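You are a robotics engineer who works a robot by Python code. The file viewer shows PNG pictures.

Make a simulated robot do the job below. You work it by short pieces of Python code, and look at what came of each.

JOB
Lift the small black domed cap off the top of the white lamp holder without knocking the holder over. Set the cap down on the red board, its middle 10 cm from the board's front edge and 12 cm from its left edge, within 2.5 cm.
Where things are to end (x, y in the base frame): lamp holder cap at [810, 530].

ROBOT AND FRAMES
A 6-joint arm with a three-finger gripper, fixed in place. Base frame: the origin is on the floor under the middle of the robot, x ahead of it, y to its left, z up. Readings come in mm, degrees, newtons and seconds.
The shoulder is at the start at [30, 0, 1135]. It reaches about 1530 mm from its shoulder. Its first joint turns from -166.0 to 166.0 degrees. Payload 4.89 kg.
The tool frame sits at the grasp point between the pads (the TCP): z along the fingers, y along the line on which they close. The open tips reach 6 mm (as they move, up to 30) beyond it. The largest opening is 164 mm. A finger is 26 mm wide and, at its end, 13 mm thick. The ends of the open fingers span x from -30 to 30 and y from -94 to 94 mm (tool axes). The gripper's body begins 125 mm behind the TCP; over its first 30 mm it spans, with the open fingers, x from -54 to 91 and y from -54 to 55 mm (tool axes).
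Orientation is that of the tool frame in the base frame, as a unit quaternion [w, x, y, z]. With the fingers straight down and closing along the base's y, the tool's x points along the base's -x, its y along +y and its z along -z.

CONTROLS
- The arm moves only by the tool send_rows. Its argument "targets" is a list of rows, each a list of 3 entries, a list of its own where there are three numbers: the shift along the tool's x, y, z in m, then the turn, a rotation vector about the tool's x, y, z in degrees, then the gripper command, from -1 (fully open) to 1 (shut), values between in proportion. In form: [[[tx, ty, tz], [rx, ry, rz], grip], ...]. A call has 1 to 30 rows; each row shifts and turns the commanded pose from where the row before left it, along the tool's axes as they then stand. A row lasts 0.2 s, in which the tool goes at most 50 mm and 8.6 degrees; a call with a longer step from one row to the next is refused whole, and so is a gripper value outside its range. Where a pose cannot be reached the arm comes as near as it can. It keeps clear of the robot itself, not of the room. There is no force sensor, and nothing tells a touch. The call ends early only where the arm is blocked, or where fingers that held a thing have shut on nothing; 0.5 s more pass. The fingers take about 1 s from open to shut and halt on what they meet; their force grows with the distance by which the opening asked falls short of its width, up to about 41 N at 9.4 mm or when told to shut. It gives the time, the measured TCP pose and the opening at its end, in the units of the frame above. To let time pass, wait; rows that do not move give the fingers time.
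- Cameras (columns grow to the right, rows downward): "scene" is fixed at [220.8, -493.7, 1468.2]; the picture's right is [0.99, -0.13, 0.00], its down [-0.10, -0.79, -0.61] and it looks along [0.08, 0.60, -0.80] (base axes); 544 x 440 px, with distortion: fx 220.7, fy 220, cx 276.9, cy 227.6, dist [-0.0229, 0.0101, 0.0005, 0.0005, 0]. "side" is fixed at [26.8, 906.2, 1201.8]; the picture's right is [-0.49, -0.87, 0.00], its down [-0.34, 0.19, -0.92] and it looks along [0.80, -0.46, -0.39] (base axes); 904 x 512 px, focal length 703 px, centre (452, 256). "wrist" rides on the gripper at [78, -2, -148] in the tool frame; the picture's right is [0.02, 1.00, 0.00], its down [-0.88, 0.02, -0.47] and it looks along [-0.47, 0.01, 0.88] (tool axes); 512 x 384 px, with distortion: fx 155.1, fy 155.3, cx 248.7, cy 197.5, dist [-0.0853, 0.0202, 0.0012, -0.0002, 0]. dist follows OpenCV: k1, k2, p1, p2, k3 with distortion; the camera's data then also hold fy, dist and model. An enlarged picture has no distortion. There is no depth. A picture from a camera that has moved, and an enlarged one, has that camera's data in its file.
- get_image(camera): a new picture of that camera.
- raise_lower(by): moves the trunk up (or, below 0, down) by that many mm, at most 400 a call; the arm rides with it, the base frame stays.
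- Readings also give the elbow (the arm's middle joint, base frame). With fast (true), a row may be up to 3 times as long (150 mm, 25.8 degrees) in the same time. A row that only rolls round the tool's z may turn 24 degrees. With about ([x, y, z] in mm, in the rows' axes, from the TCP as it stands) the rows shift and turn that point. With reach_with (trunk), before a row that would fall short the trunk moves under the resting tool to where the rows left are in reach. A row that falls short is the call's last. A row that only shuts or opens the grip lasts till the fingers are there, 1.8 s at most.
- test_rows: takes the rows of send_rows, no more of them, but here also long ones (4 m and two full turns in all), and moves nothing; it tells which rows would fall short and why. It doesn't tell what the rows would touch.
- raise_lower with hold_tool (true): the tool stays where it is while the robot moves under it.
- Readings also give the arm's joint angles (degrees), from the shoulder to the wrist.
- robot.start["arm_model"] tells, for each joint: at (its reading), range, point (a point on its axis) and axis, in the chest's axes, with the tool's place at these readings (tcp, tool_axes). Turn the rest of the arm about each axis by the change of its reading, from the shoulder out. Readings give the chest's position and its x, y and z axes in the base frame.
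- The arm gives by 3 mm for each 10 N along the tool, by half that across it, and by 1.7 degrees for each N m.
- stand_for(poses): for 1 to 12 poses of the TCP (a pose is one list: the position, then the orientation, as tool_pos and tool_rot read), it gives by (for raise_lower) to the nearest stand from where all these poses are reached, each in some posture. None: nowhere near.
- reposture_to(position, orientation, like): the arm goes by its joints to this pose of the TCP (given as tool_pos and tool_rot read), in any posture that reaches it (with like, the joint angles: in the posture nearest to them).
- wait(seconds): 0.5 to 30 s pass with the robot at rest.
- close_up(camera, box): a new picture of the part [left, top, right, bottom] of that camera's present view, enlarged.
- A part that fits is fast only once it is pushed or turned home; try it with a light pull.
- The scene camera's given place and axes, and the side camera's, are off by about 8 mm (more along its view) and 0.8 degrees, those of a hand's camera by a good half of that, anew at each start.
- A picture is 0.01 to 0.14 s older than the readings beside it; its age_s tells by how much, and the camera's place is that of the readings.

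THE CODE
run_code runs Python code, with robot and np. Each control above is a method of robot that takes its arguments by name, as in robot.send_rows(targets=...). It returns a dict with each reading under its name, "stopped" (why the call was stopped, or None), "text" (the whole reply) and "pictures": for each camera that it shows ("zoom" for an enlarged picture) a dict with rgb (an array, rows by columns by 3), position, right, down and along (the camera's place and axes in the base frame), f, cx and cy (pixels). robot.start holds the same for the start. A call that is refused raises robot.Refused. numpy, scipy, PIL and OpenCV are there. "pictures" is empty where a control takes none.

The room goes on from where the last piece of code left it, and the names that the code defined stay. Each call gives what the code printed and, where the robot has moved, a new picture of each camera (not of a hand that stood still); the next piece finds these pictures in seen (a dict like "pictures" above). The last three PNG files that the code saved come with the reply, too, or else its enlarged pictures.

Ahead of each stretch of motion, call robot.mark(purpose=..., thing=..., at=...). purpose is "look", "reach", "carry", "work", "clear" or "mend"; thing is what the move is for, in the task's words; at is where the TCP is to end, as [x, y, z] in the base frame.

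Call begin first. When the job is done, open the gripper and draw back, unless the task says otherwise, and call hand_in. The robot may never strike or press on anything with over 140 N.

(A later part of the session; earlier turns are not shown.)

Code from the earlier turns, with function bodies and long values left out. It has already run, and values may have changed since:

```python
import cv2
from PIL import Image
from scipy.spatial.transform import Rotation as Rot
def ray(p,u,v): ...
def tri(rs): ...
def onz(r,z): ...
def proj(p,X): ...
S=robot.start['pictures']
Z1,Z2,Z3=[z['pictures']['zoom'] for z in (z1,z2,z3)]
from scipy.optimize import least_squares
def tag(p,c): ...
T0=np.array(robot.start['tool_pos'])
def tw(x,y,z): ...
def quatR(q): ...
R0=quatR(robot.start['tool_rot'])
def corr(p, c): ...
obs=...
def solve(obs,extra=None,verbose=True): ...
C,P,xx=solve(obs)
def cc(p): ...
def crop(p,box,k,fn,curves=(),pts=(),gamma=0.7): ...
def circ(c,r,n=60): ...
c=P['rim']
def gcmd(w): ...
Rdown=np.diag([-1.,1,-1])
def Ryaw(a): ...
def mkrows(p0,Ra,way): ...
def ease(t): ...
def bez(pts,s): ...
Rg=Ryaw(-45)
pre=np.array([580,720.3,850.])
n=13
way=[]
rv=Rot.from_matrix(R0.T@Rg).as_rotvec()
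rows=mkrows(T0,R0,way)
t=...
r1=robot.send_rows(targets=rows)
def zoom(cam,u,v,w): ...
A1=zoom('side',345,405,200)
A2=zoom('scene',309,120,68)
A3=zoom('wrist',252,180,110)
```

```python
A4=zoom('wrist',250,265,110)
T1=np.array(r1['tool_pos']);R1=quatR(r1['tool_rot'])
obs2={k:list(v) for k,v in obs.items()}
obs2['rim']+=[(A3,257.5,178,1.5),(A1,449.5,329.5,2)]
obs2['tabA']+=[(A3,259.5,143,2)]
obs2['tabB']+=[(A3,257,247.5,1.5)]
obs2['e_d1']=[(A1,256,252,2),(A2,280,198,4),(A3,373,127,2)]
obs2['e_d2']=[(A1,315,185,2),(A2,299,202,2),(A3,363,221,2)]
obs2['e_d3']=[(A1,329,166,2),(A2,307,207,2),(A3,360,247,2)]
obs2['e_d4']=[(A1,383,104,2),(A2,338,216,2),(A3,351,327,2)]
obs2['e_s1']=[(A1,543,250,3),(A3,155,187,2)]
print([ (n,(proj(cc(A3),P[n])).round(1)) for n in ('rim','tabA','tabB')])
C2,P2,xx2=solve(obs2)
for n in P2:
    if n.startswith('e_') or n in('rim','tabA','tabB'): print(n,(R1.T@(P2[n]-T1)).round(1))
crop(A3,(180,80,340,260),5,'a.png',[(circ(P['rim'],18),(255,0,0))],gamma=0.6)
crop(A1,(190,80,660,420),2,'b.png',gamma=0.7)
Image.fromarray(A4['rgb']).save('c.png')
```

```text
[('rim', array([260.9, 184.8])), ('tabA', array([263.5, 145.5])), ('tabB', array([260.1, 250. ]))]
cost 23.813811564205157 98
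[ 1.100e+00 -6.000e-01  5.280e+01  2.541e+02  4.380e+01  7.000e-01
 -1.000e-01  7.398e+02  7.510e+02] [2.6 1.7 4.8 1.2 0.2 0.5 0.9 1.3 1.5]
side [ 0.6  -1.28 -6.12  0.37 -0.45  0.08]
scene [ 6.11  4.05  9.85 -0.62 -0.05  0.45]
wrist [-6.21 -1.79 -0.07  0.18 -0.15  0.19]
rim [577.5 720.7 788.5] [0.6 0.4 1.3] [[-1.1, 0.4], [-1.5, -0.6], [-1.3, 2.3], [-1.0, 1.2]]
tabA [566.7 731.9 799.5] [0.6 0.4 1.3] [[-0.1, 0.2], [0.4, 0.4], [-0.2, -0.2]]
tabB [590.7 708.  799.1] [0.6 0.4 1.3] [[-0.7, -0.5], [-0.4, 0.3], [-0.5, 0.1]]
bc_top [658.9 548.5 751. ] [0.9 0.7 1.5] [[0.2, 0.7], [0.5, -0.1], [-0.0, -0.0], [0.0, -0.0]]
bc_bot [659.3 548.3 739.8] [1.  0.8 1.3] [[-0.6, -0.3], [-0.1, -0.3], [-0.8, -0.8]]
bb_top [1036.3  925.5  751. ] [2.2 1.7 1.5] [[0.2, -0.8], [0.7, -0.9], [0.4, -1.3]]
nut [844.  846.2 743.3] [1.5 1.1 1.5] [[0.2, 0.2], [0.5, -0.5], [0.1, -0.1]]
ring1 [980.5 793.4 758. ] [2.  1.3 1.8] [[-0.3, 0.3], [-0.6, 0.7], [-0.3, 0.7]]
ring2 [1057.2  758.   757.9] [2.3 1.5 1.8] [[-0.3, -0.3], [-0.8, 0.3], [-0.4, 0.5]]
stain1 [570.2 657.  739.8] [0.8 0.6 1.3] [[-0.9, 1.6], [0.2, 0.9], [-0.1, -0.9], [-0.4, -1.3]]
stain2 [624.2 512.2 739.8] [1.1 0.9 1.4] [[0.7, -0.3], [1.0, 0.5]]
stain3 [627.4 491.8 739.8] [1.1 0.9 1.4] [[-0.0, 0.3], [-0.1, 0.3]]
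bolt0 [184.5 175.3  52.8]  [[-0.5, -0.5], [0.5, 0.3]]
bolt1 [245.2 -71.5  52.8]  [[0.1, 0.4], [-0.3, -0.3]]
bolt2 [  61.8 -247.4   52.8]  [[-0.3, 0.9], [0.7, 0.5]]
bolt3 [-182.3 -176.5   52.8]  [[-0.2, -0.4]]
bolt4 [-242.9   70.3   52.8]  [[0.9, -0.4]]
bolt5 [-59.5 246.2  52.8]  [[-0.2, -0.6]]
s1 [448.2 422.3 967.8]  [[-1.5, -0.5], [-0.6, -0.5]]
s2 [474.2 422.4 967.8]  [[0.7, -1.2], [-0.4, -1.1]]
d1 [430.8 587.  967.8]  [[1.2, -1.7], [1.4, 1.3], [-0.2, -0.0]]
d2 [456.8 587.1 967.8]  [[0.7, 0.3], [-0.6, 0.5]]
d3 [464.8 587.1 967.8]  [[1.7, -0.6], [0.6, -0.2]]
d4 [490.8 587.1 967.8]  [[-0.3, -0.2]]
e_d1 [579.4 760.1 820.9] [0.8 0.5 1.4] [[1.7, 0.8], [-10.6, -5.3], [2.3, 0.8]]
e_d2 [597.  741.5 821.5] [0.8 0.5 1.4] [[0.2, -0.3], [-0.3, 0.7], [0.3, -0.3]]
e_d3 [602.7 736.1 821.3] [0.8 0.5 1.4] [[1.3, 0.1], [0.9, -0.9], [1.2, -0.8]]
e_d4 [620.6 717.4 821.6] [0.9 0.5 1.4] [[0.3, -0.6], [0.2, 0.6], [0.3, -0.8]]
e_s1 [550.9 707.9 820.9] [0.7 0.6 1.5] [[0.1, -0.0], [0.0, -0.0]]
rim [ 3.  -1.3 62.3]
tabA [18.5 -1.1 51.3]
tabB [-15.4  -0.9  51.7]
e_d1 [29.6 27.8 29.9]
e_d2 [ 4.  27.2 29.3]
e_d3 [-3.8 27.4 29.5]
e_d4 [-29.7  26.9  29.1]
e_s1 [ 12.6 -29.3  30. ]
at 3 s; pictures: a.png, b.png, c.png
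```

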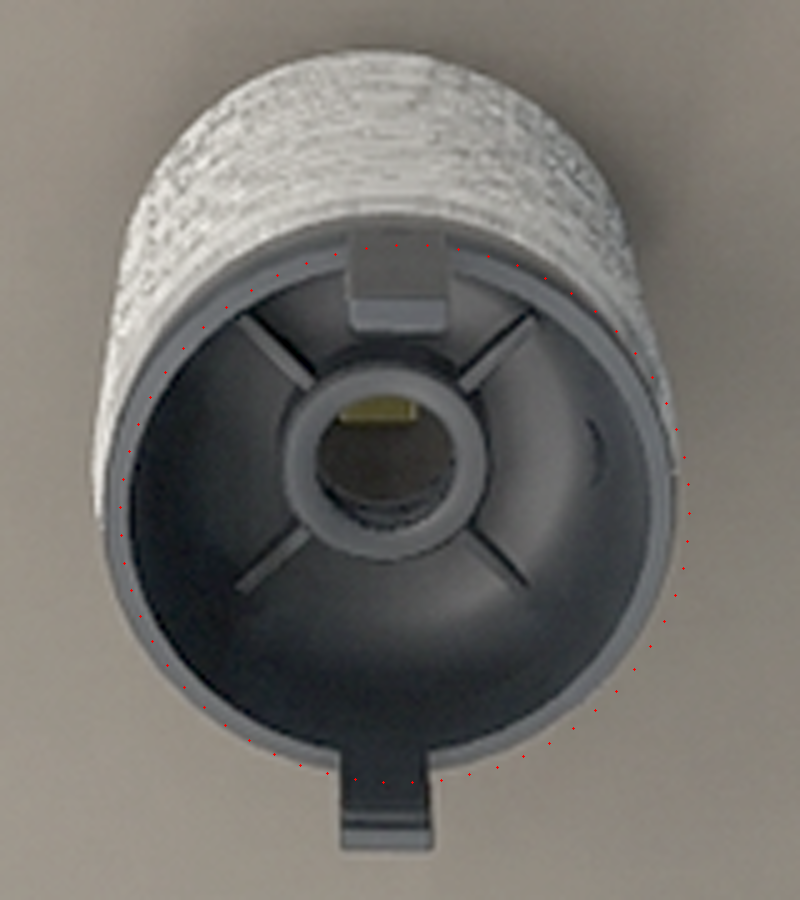

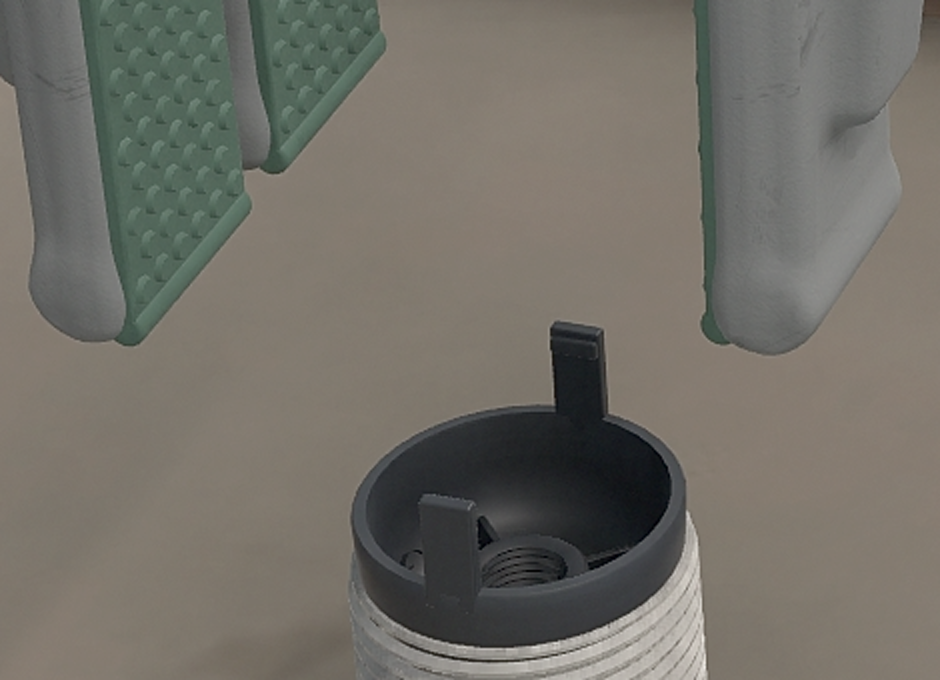

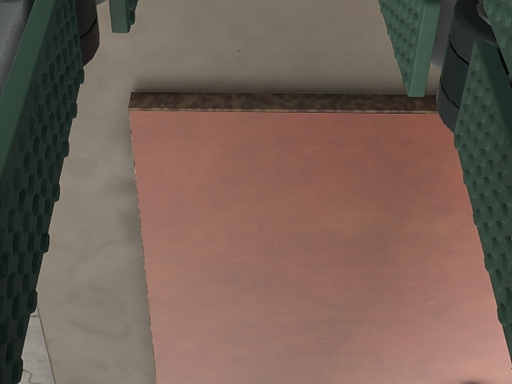

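```python
obs2['rim']=obs['rim']+[(A3,258,181.5,1.0),(A1,449.5,329.5,2)]
obs2['e_d1']=[(A1,256,252,2),(A3,373,127,2)]
obs2['bc_top']=obs['bc_top']+[(A4,129,109,1.5)]
obs2['bc_bot']=obs['bc_bot']+[(A4,131,92,1.5)]
C2,P2,xx2=solve(obs2)
for n in P2:
    if n.startswith('e_') or n in('rim','tabA','tabB'): print(n,(R1.T@(P2[n]-T1)).round(1))
C,P=C2,P2
e=(P['bb_top']-P['bc_top']);e/=np.linalg.norm(e);f=np.array([e[1],-e[0],0])
print('target',P['bc_top']+100*e+120*f)
c=P['rim']
crop(Z1,(330,100,570,310),4,'a.png',[(circ(c,18.),(255,0,0)),(circ(c-[0,0,7],18),(0,255,0)),(circ(c-[0,0,5],18),(0,255,255))])
```

```text
cost 17.024998650107204 100
[ 1.100e+00 -9.000e-01  5.260e+01  2.542e+02  4.380e+01  7.000e-01
 -1.000e-01  7.395e+02  7.507e+02] [2.5 1.7 4.7 1.2 0.2 0.5 0.9 1.3 1.4]
side [ 1.04 -1.65 -6.01  0.34 -0.48  0.11]
scene [ 4.87  3.86  9.39 -0.64  0.01  0.48]
wrist [-6.08 -1.89 -0.24  0.15 -0.19  0.2 ]
rim [578.3 720.5 788. ] [0.5 0.4 1.2] [[-1.0, 0.1], [-0.9, -0.1], [-0.6, 0.7], [-1.0, 0.9]]
tabA [566.9 731.9 799.5] [0.6 0.4 1.2] [[-0.1, 0.4], [0.0, 0.1], [0.0, 0.4]]
tabB [590.8 707.9 799.1] [0.6 0.4 1.2] [[-0.6, -0.2], [-0.9, 0.1], [-0.3, 0.5]]
bc_top [659.6 548.5 750.7] [0.7 0.6 1.3] [[-0.3, 0.7], [0.8, -0.0], [0.2, 0.0], [0.2, 0.2], [-0.7, -0.3]]
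bc_bot [659.5 548.3 739.5] [0.7 0.7 1.3] [[-0.5, 0.0], [-0.5, -0.3], [-0.6, -1.1], [0.3, 0.5]]
bb_top [1037.6  925.8  750.6] [1.9 1.6 1.4] [[0.1, -0.7], [0.7, -1.0], [0.3, -1.3]]
nut [844.8 846.3 743. ] [1.4 1.  1.4] [[0.2, 0.3], [0.4, -0.6], [0.1, -0.1]]
ring1 [981.5 793.5 757.7] [1.8 1.3 1.7] [[-0.3, 0.3], [-0.6, 0.7], [-0.4, 0.6]]
ring2 [1058.3  758.   757.6] [2.  1.4 1.7] [[-0.3, -0.4], [-0.8, 0.3], [-0.4, 0.4]]
stain1 [570.6 657.  739.6] [0.8 0.6 1.3] [[-1.0, 1.8], [0.1, 0.9], [-0.2, -0.8], [-0.5, -1.2]]
stain2 [624.6 512.1 739.5] [1.  0.9 1.3] [[0.8, -0.3], [1.1, 0.5]]
stain3 [627.8 491.7 739.5] [1.1 0.9 1.3] [[0.1, 0.3], [-0.0, 0.3]]
bolt0 [184.7 174.9  52.6]  [[-0.5, -0.5], [0.5, 0.3]]
bolt1 [245.2 -72.   52.6]  [[0.1, 0.4], [-0.3, -0.3]]
bolt2 [  61.6 -247.8   52.6]  [[-0.2, 0.9], [0.8, 0.4]]
bolt3 [-182.4 -176.7   52.6]  [[-0.2, -0.4]]
bolt4 [-242.9   70.2   52.6]  [[0.8, -0.4]]
bolt5 [-59.3 246.   52.6]  [[-0.2, -0.6]]
s1 [448.2 422.2 967.8]  [[-1.3, -0.7], [-0.5, -0.3]]
s2 [474.2 422.3 967.8]  [[0.8, -1.3], [-0.3, -1.0]]
d1 [430.8 587.1 967.8]  [[0.7, -1.3], [1.2, 1.1], [-0.3, 0.1]]
d2 [456.8 587.1 967.8]  [[0.4, 0.1], [-0.7, 0.5]]
d3 [464.8 587.1 967.8]  [[1.4, -0.8], [0.6, -0.2]]
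d4 [490.8 587.2 967.8]  [[-0.3, -0.3]]
e_d1 [578.7 760.4 821.8] [0.8 0.5 1.4] [[1.4, -0.1], [1.6, -0.7]]
e_d2 [597.1 741.5 821.5] [0.8 0.5 1.4] [[0.2, -0.1], [-0.8, 0.4], [0.4, 0.1]]
e_d3 [602.8 736.1 821.3] [0.8 0.5 1.4] [[1.3, 0.3], [0.4, -1.2], [1.4, -0.5]]
e_d4 [620.8 717.3 821.6] [0.9 0.5 1.4] [[0.3, -0.4], [-0.1, 0.5], [0.5, -0.5]]
e_s1 [550.8 707.9 821.1] [0.7 0.6 1.5] [[-0.1, 0.0], [-0.0, 0.0]]
rim [ 2.2 -0.9 62.8]
tabA [18.4 -1.  51.3]
tabB [-15.5  -0.9  51.7]
e_d1 [30.3 27.4 29. ]
e_d2 [ 3.9 27.2 29.3]
e_d3 [-3.9 27.5 29.5]
e_d4 [-29.9  27.   29.1]
e_s1 [ 12.7 -29.3  29.8]
target [815.12954551 534.22574368 750.66560279]
at 3 s; pictures: a.png
```

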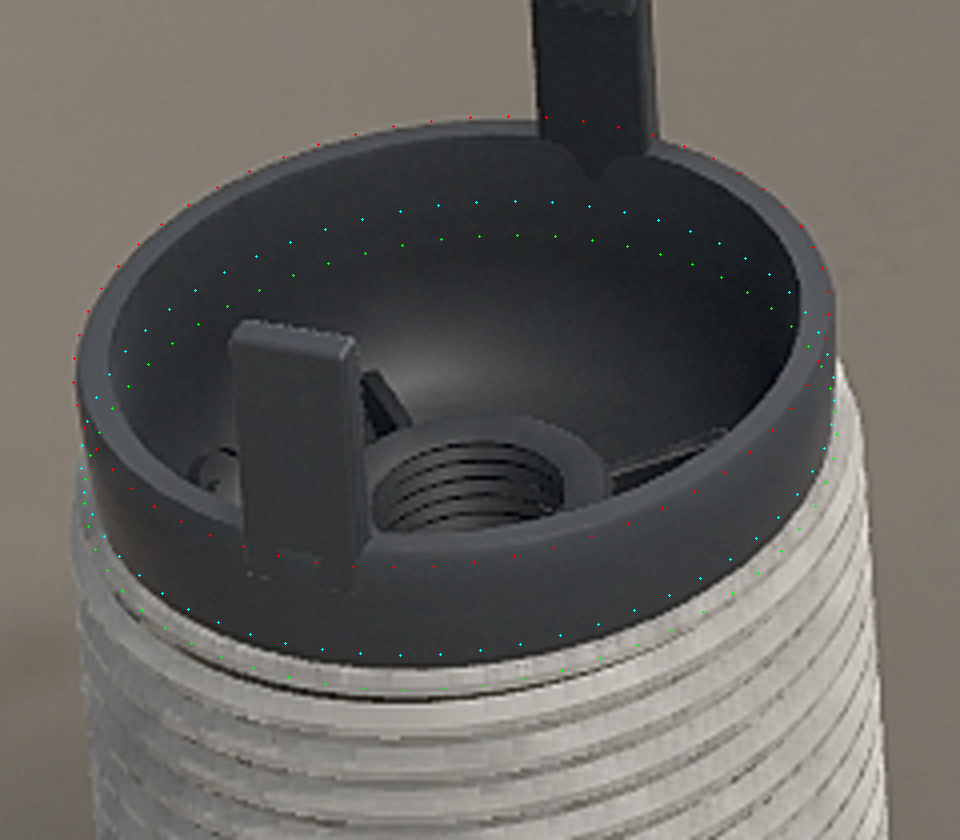

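```python
d=np.array([1.8,-0.3,38.2])
robot.mark(purpose='reach',thing='lamp holder cap',at=(T1+R1@d).round(1).tolist())
n=5
rows=[[(d*(ease((i+1)/n)-ease(i/n))/1000).tolist(),[0,0,0],gcmd(48)] for i in range(n)]
r2=robot.send_rows(targets=rows);print(r2['text'])
B1=zoom('side',345,425,150)
B2=zoom('scene',309,122,68)
B3=zoom('wrist',254,190,86)
```

```text
time_s: 4.3
tool_pos: [578.6, 721.0, 813.0]
tool_rot: [-0.001, 0.385, 0.923, 0.0]
grip_width: 47.7
joint angles: [-52.7, 49.0, 0.0, 139.2, 0.1, 90.0, 98.0]
elbow: [299.0, 356.4, 1525.0]
joints allow a turn about the tool's z of: [70.0, -270.0]
trunk travel left (down, up): [-182.0, 208.0]
chest position: [-2.2, 0.5, 1134.9]
chest axes: [[1.0, 0.0, 0.0], [0.0, 1.0, 0.0], [0.0, 0.0, 1.0]]
at 4 s; pictures: scene, wrist, side, 026_zoom.png, 027_zoom.png, 028_zoom.png
```

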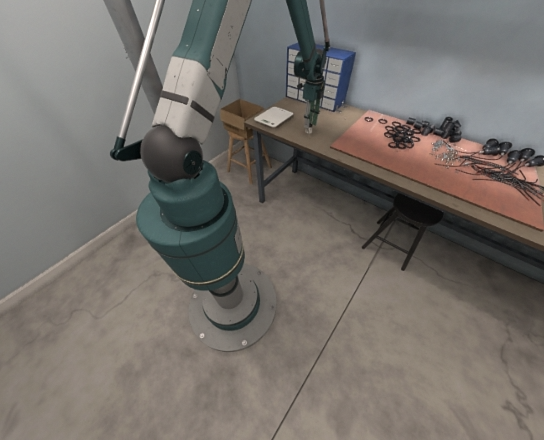

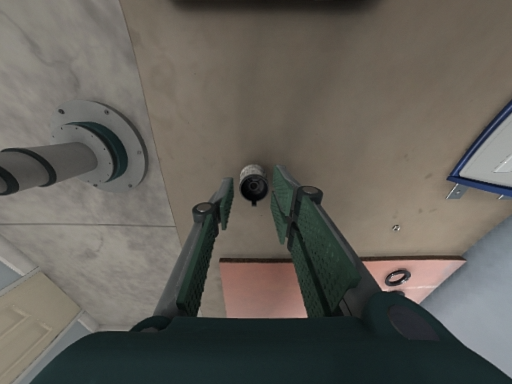

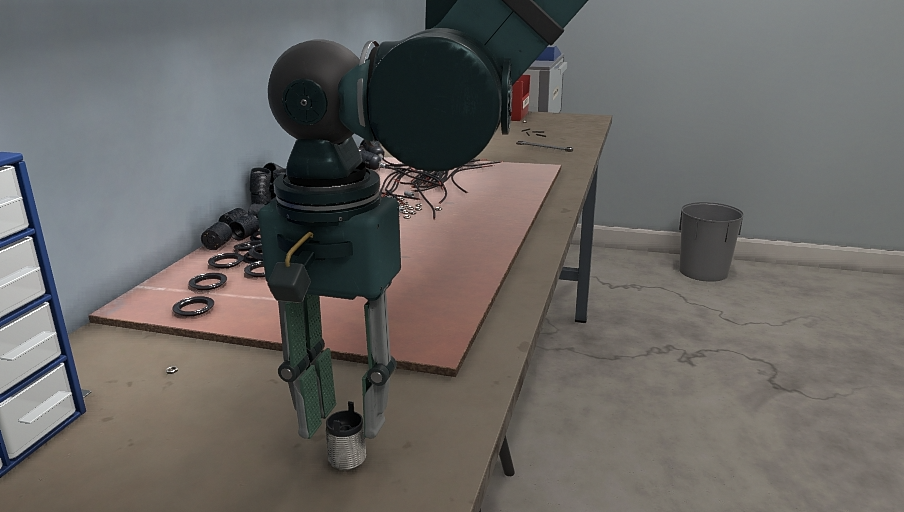

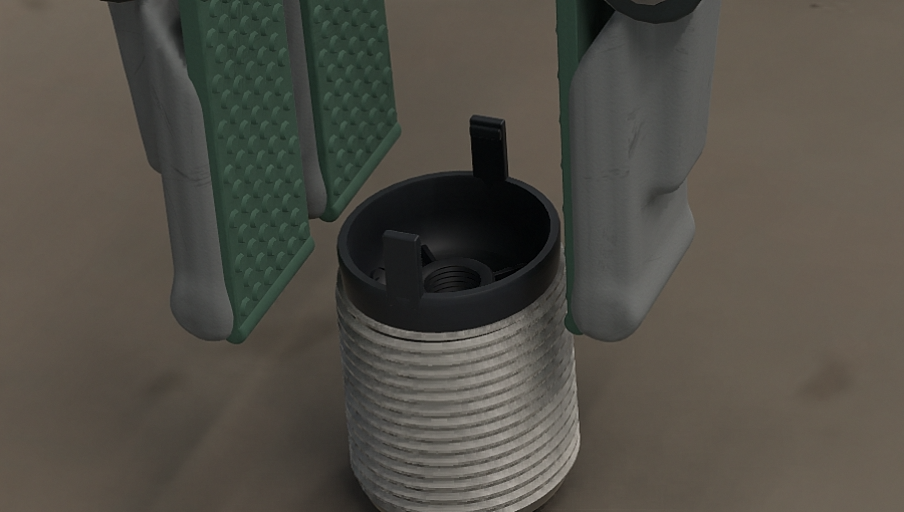

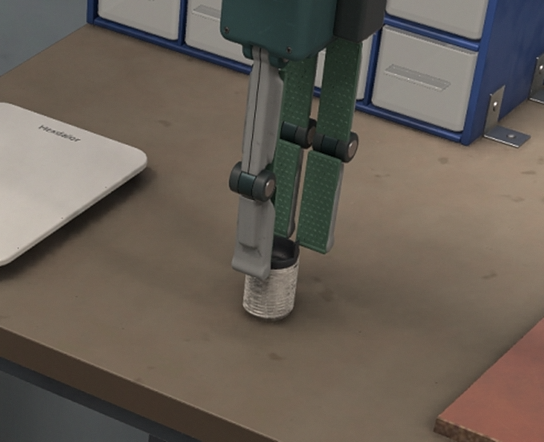

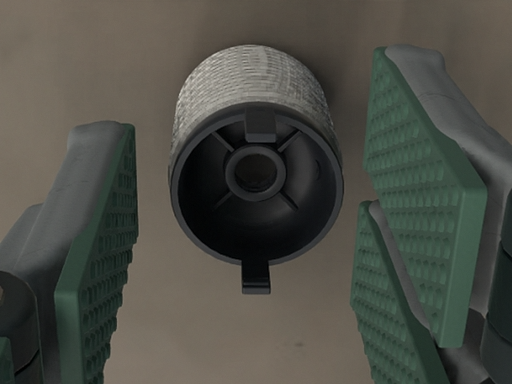

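```python
T2=np.array(r2['tool_pos']);R2=quatR(r2['tool_rot'])
for n,(a,b) in dict(d1=((238,343),(375,48)),d2=((314,250),(363,167)),d3=((331,221),(360,202)),d4=((401,132),(350,304)),s1=((567,331),(134,125)),rim=((448.5,238),(256.5,188.5)),tabA=((402,233),(260,138)),tabB=((487,118),(256,291))).items():
    X,e_=tri([ray(cc(B1),*a),ray(cc(B3),*b)]);print(n,X.round(1),(R2.T@(X-T2)).round(1),np.round(e_,2))
```

```text
d1 [573.1 757.7 784. ] [29.9 22.  29. ] [0.42 0.42]
d2 [591.  739.1 783.7] [ 4.  21.6 29.3] [0.08 0.08]
d3 [596.8 733.7 784.1] [-3.8 21.9 28.9] [0.42 0.42]
d4 [614.6 715.1 784.4] [-29.6  21.4  28.5] [0.04 0.04]
s1 [550.8 711.2 783.5] [ 12.5 -26.7  29.5] [0.02 0.02]
rim [577.4 720.7 788. ] [ 0.6 -1.1 25. ] [0.04 0.04]
tabA [565.9 732.1 800.4] [16.8 -1.2 12.6] [0.04 0.04]
tabB [590.2 708.1 799.5] [-17.4  -0.9  13.5] [0.05 0.05]
at 4 s; pictures: none, as the robot has not moved
```

```python
robot.mark(purpose='reach',thing='lamp holder cap',at=(T2+R2@np.array([0.4,1.0,0.9])).round(1).tolist())
rows=[[[0.0004,0.001,0.0009],[0,0,0],gcmd(44)],[[0,0,0],[0,0,0],gcmd(40)],[[0,0,0],[0,0,0],gcmd(36)],[[0,0,0],[0,0,0],gcmd(31)]]
r3=robot.send_rows(targets=rows);print(r3['text'])
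C1=zoom('side',345,425,150)
C3=zoom('wrist',254,190,86)
```

```text
time_s: 5.3
tool_pos: [578.3, 722.6, 811.9]
tool_rot: [-0.001, 0.385, 0.923, 0.0]
grip_width: 36.1
joint angles: [-52.8, 49.2, 0.0, 139.1, 0.1, 90.0, 98.1]
elbow: [301.9, 358.0, 1522.7]
joints allow a turn about the tool's z of: [70.0, -270.0]
trunk travel left (down, up): [-182.0, 208.0]
chest position: [-2.2, 0.5, 1134.9]
chest axes: [[1.0, 0.0, 0.0], [0.0, 1.0, 0.0], [0.0, 0.0, 1.0]]
at 5 s; pictures: scene, wrist, side, 031_zoom.png, 032_zoom.png
```

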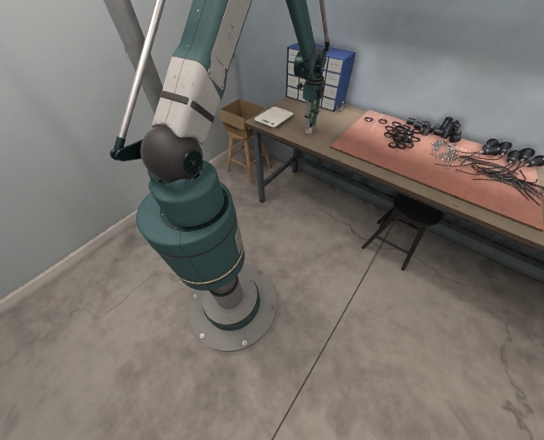

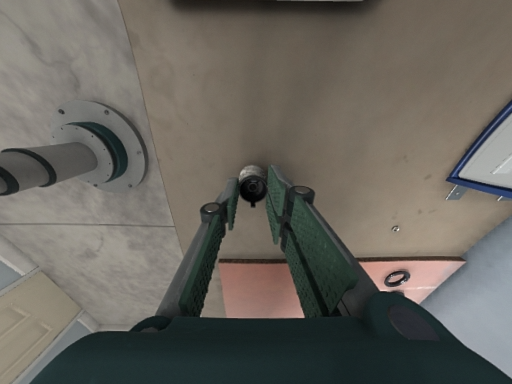

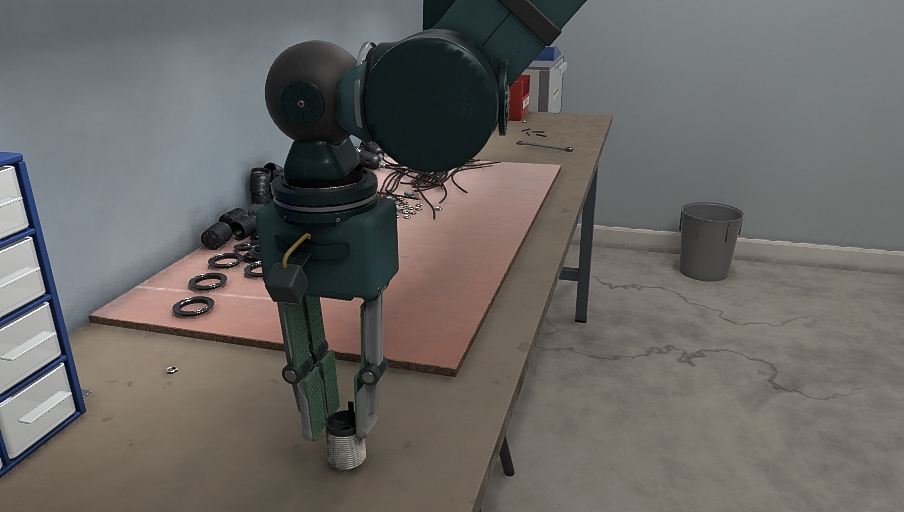

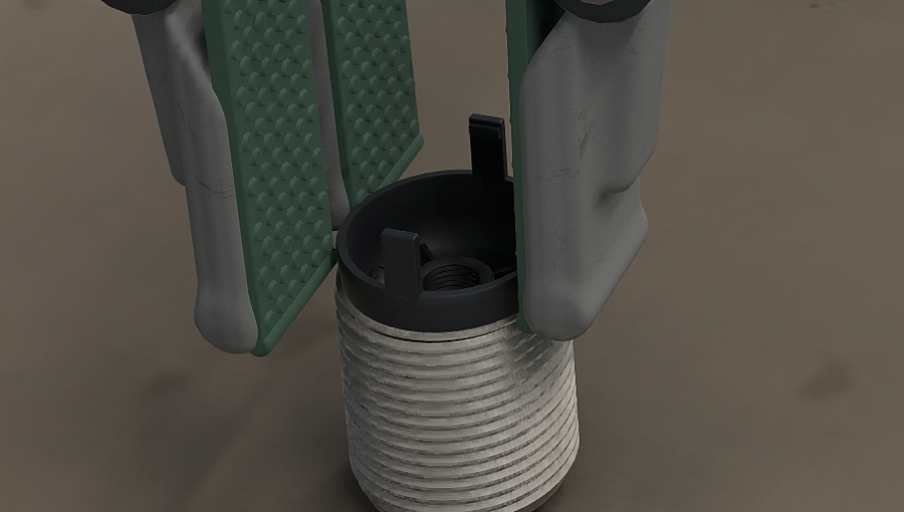

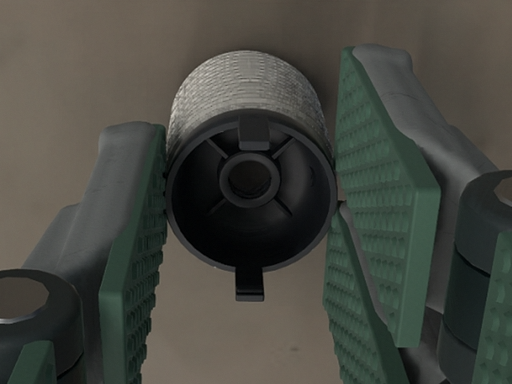

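```python
robot.mark(purpose='carry',thing='lamp holder cap',at=[812,532,795])
G=gcmd(31)
rows=[[[0,0,-dz/1000],[0,0,0],G] for dz in (1.5,3,3.5)]
r4=robot.send_rows(targets=rows);print(r4['text'])
D1=zoom('side',345,432,160)
```

```text
time_s: 6.4
tool_pos: [578.7, 723.2, 819.0]
tool_rot: [0.0, 0.385, 0.923, 0.0]
grip_width: 36.1
joint angles: [-52.8, 48.7, 0.0, 138.6, 0.1, 90.0, 98.1]
elbow: [299.7, 354.8, 1527.4]
joints allow a turn about the tool's z of: [70.0, -270.0]
trunk travel left (down, up): [-182.0, 208.0]
chest position: [-2.2, 0.5, 1134.9]
chest axes: [[1.0, 0.0, 0.0], [0.0, 1.0, 0.0], [0.0, 0.0, 1.0]]
at 6 s; pictures: scene, wrist, side, 035_zoom.png
```

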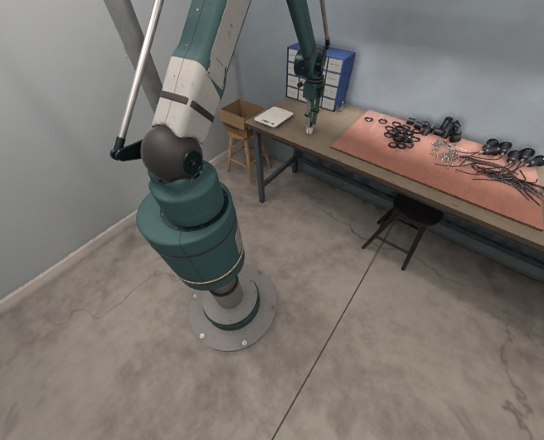

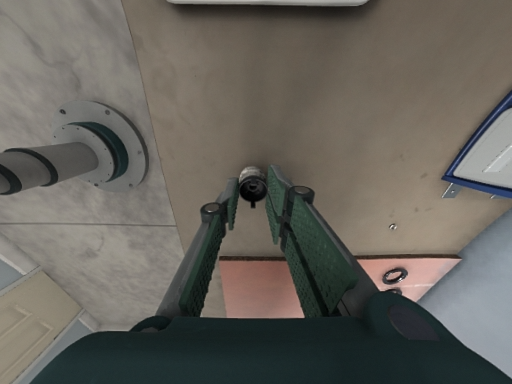

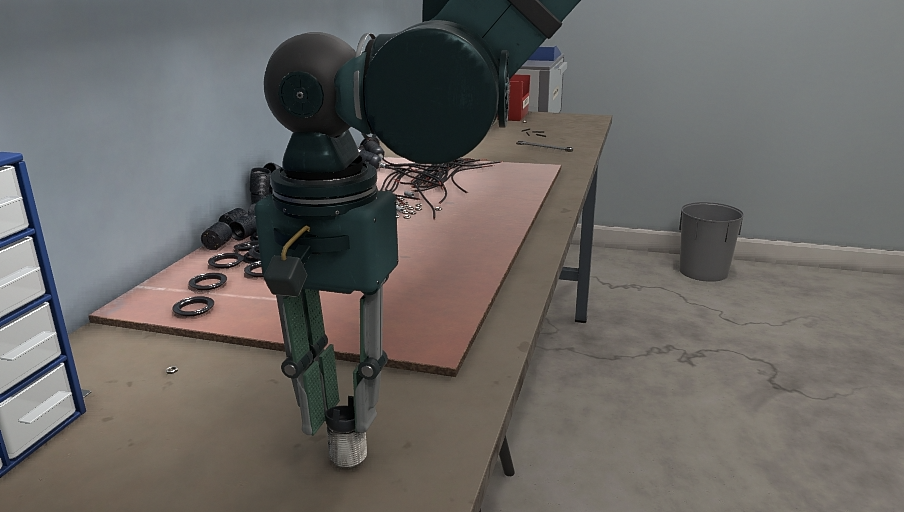

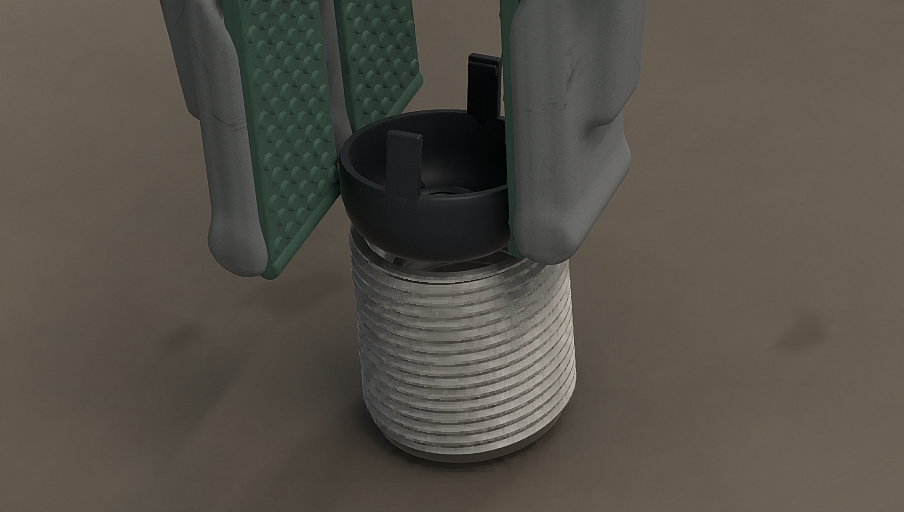

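```python
D2=tag(robot.close_up(camera='side',box=[296,385,396,485])['pictures']['zoom'],'side')
D3=zoom('wrist',254,190,86)
D4=tag(robot.close_up(camera='scene',box=[280,100,340,150])['pictures']['zoom'],'scene')
def gm(a,g=0.65): return (255*(a/255.)**g).astype(np.uint8)
def pair(a,b,box,k,fn):
    l,t,r,bb=box
    ims=[cv2.resize(gm(p['rgb'][t:bb,l:r]),None,fx=k,fy=k,interpolation=cv2.INTER_CUBIC) for p in (a,b)]
    Image.fromarray(np.hstack(ims)).save(fn)
pair(Z1,D2,(320,30,600,460),2,'a.png')
pair(C3,D3,(140,30,370,320),3,'b.png')
pair(Z2,D4,(210,170,320,320),5,'c.png')
```

```text
at 6 s; pictures: a.png, b.png, c.png
```

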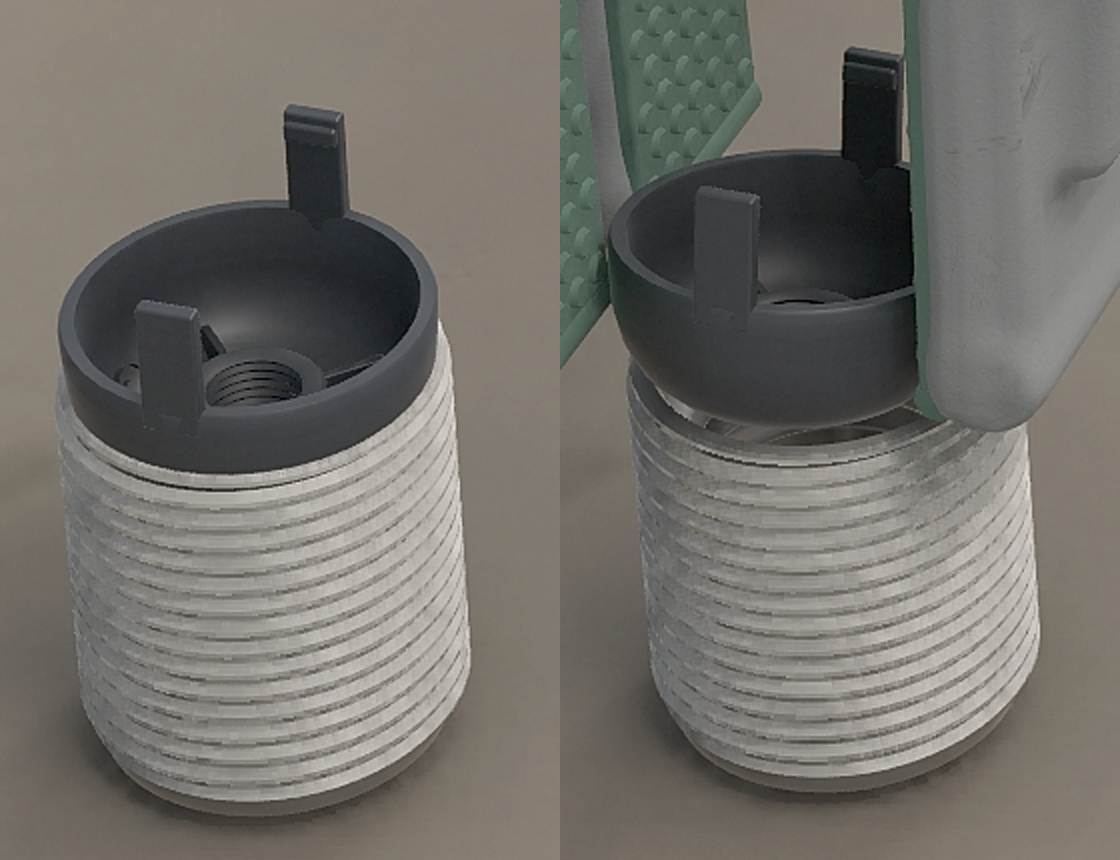

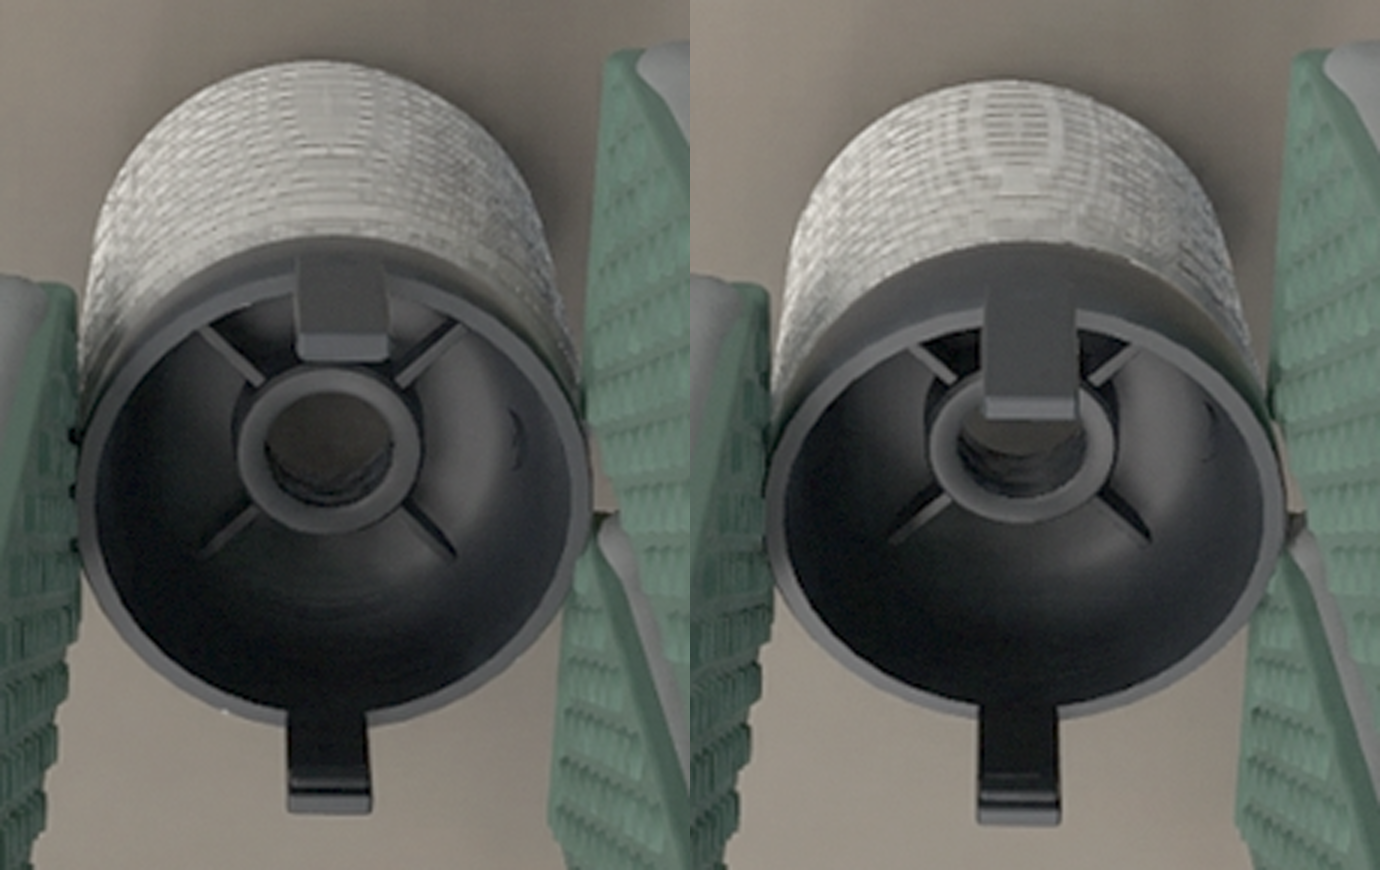

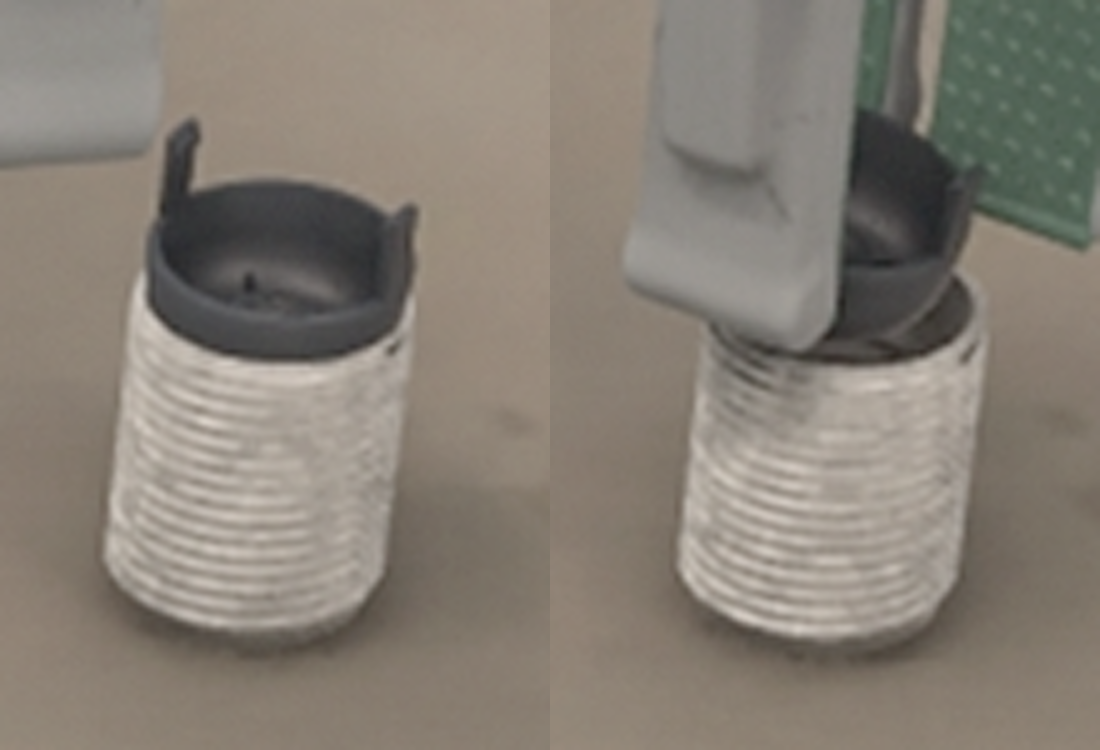

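```python
T4=np.array(r4['tool_pos']);R4=quatR(r4['tool_rot'])
def a2(u,v): return (320+(u-560)/2,30+v/2)
def b2(u,v): return (140+(u-690)/3,30+v/3)
Q={}
for n,(a,b) in dict(tabA=(a2(729,191),b2(1031,408)),tabB=(a2(875,51),b2(1019,816))).items():
    X,e_=tri([ray(cc(D2),*a),ray(cc(D3),*b)]);Q[n]=X;print(n,X.round(1),(R4.T@(X-T4)).round(1),np.round(e_,2))
v=R4.T@(Q['tabA']-Q['tabB']);print(np.linalg.norm(v),np.degrees(np.arctan2(-v[2],v[0])))
def fitrim(views,T,R,r=18.0):
    def res(x):
        c=T+R@x[:3];nrm=R@Rot.from_rotvec(np.radians([x[3],x[4],0])).apply([0,0,1]);out=[]
        for p,pts in views:
            for u,v in pts:
                o,d=ray(cc(p),u,v);X=o+d*((c-o)@nrm)/(d@nrm);out.append(np.linalg.norm(X-c)-r)
        return out
    s=least_squares(res,[0,0,25,0,0]);return s.x,np.abs(s.fun).max()
print(fitrim([(D2,[a2(610,240),a2(640,193),a2(720,160),a2(800,150),a2(650,288),a2(800,312),a2(880,303)]),(D3,[b2(766,510),b2(1285,515),b2(850,365),b2(1200,366),b2(940,318),b2(1110,318),b2(850,664),b2(1190,671),b2(960,715),b2(1080,716)])],T4,R4))
```

```text
tabA [568.3 730.4 811.1] [12.4 -2.4  7.9] [0.05 0.05]
tabB [592.3 706.7 804.6] [-21.2  -2.   14.4] [0.04 0.04]
34.294344727445875 10.881244900742232
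(array([-2.88447526, -1.80279055, 22.78012743,  0.23942261, 10.8908802 ]), np.float64(0.6632899272207489))
at 6 s; pictures: none, as the robot has not moved
```

```python
Rp=R4@Rot.from_rotvec([0,-5,0],degrees=True).as_matrix()
bot=np.array([0,-1.9,37.5])
goal=np.array([812.5,532,751.])
pp=goal+[0,0,18]-Rp@bot
print(pp)
# path: straight up, arc, straight down; sampled by arc length
up=T4+[0,0,22]
dense=[T4+(up-T4)*s for s in np.linspace(0,1,30)]+[bez([up,up+[0,0,45],[pp[0],pp[1],885],pp],s) for s in np.linspace(0,1,300)[1:]]
dense=np.array(dense);L=np.r_[0,np.cumsum(np.linalg.norm(np.diff(dense,axis=0),axis=1))]
n=20;way=[]
for i in range(1,n+1):
    s=ease(i/n);p=np.array([np.interp(s*L[-1],L,dense[:,k]) for k in range(3)])
    a=ease(np.clip((i-5)/12,0,1))
    way.append((p,R4@Rot.from_rotvec([0,-5*a,0],degrees=True).as_matrix(),G))
print(np.array([w[0] for w in way]).round(0)[:8])
robot.mark(purpose='carry',thing='lamp holder cap',at=(pp-[0,0,18]).round(1).tolist())
r5=robot.send_rows(targets=mkrows(T4,R4,way));print(r5['text'])
u,v=proj(cc(S['side']),goal+[0,0,28]);E1=zoom('side',u,v,150)
u,v=proj(cc(S['scene']),goal+[0,0,28]);E2=zoom('scene',u,v,68)
E3=zoom('wrist',254,190,86)
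```

```text
[811.55055104 535.65931624 806.35730118]
[[579. 723. 822.]
 [579. 723. 829.]
 [579. 723. 841.]
 [585. 718. 853.]
 [598. 708. 860.]
 [614. 695. 865.]
 [632. 680. 869.]
 [651. 665. 870.]]
time_s: 10.7
tool_pos: [814.1, 536.0, 806.4]
tool_rot: [0.042, 0.383, 0.923, -0.017]
grip_width: 36.1
joint angles: [-36.0, 52.2, 0.0, 136.4, -5.0, 89.3, 81.0]
elbow: [406.0, 274.9, 1495.4]
joints allow a turn about the tool's z of: [90.0, -250.0]
trunk travel left (down, up): [-182.0, 208.0]
chest position: [-2.1, 0.6, 1134.9]
chest axes: [[1.0, 0.0, -0.0001], [0.0, 1.0, -0.0001], [0.0001, 0.0001, 1.0]]
at 11 s; pictures: scene, wrist, side, 041_zoom.png, 042_zoom.png, 043_zoom.png
```

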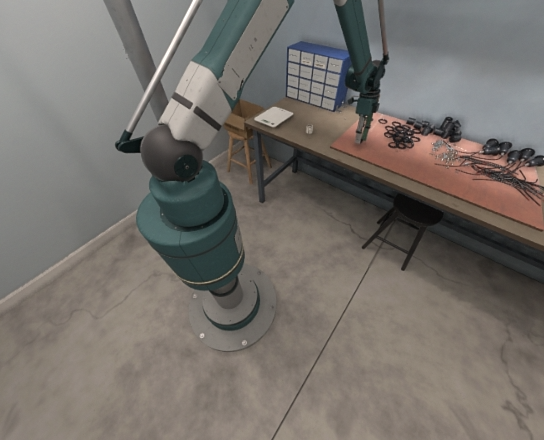

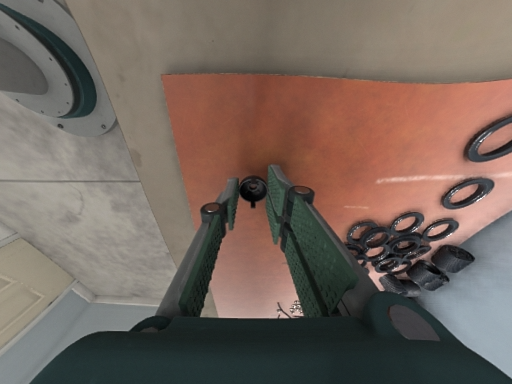

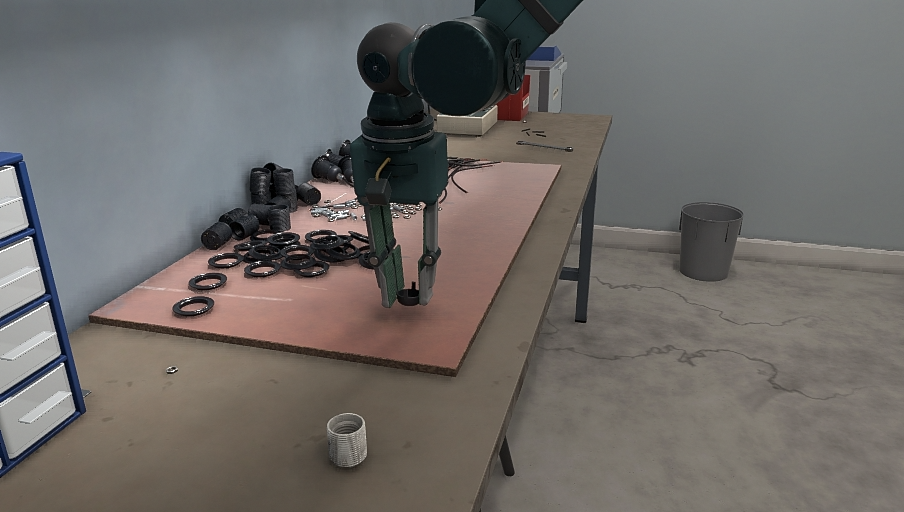

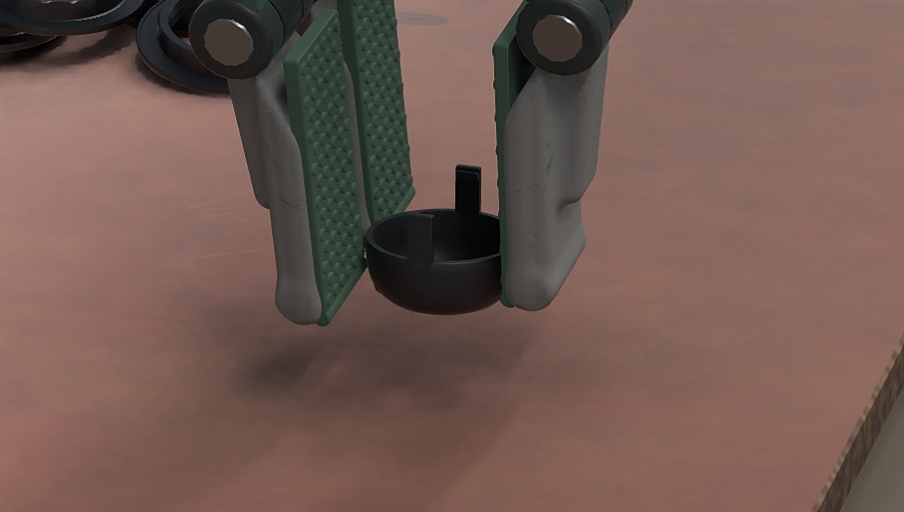

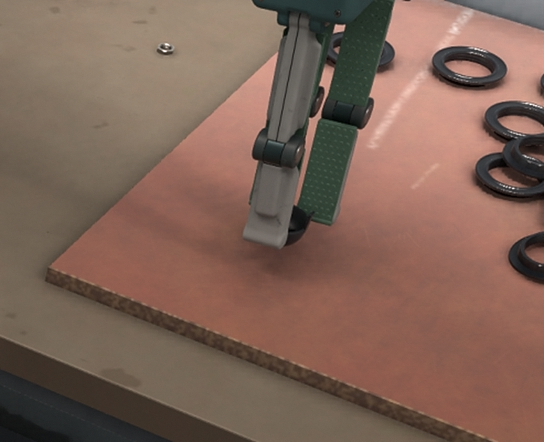

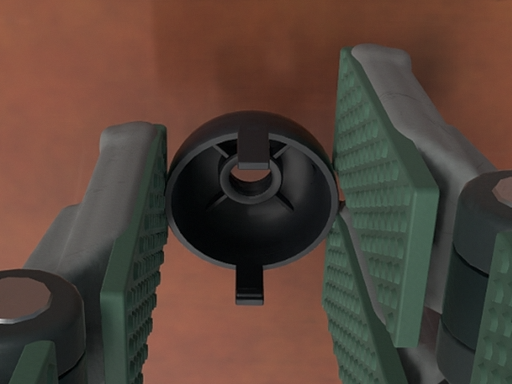

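```python
T5=np.array(r5['tool_pos']);R5=quatR(r5['tool_rot'])
E4=zoom('wrist',165,80,86)
for n,(a,b) in dict(tabA=((419.5,214.5),(253.5,166)),tabB=((468.5,166),(249.5,302)),d1=((324,325),(343,47))).items():
    X,e_=tri([ray(cc(E1),*a),ray(cc(E3),*b)]);Q[n]=X;print(n,X.round(1),(R5.T@(X-T5)).round(1),np.round(e_,2))
v=R5.T@(Q['tabA']-Q['tabB']);tilt=np.degrees(np.arctan2(-v[2],v[0]));print(np.linalg.norm(v),tilt)
Rc=R5@Rot.from_rotvec([0,tilt,0],degrees=True).as_matrix()
cr=(Q['tabA']+Q['tabB'])/2+Rc@[0,0,11.6];print('rim',cr,R5.T@(cr-T5))
def circ2(r,h): return [cr+Rc@p for p in circ([0,0,h],r,40)]
crop(E1,(350,150,540,340),5,'a.png',[(circ2(18,0),(255,0,0)),(circ2(6.5,15),(0,255,0))],gamma=0.55)
crop(E3,(160,100,350,310),5,'b.png',[(circ2(18,0),(255,0,0)),(circ2(4.5,9),(255,255,0)),(circ2(4.5,15),(0,255,0))],gamma=0.55)
print(proj(cc(E4),P['bc_top']),proj(cc(E4),P['stain2']))
Image.fromarray(E4['rgb']).save('c.png')
```

```text
tabA [804.3 543.7 796.1] [13.2 -1.5  9.1] [0.36 0.36]
tabB [828.9 519.5 792.7] [-20.8  -1.2  15.6] [0.23 0.23]
d1 [806.7 566.9 773.1] [30.  16.5 30.7] [0.55 0.55]
34.66047386970655 10.885986544257388
rim [815.79080953 532.39015045 782.88107344] [-1.60619569 -1.37094762 23.76069013]
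[234.33268626 156.7817179 ] [ 18.63450754 168.01582385]
at 11 s; pictures: a.png, b.png, c.png
```

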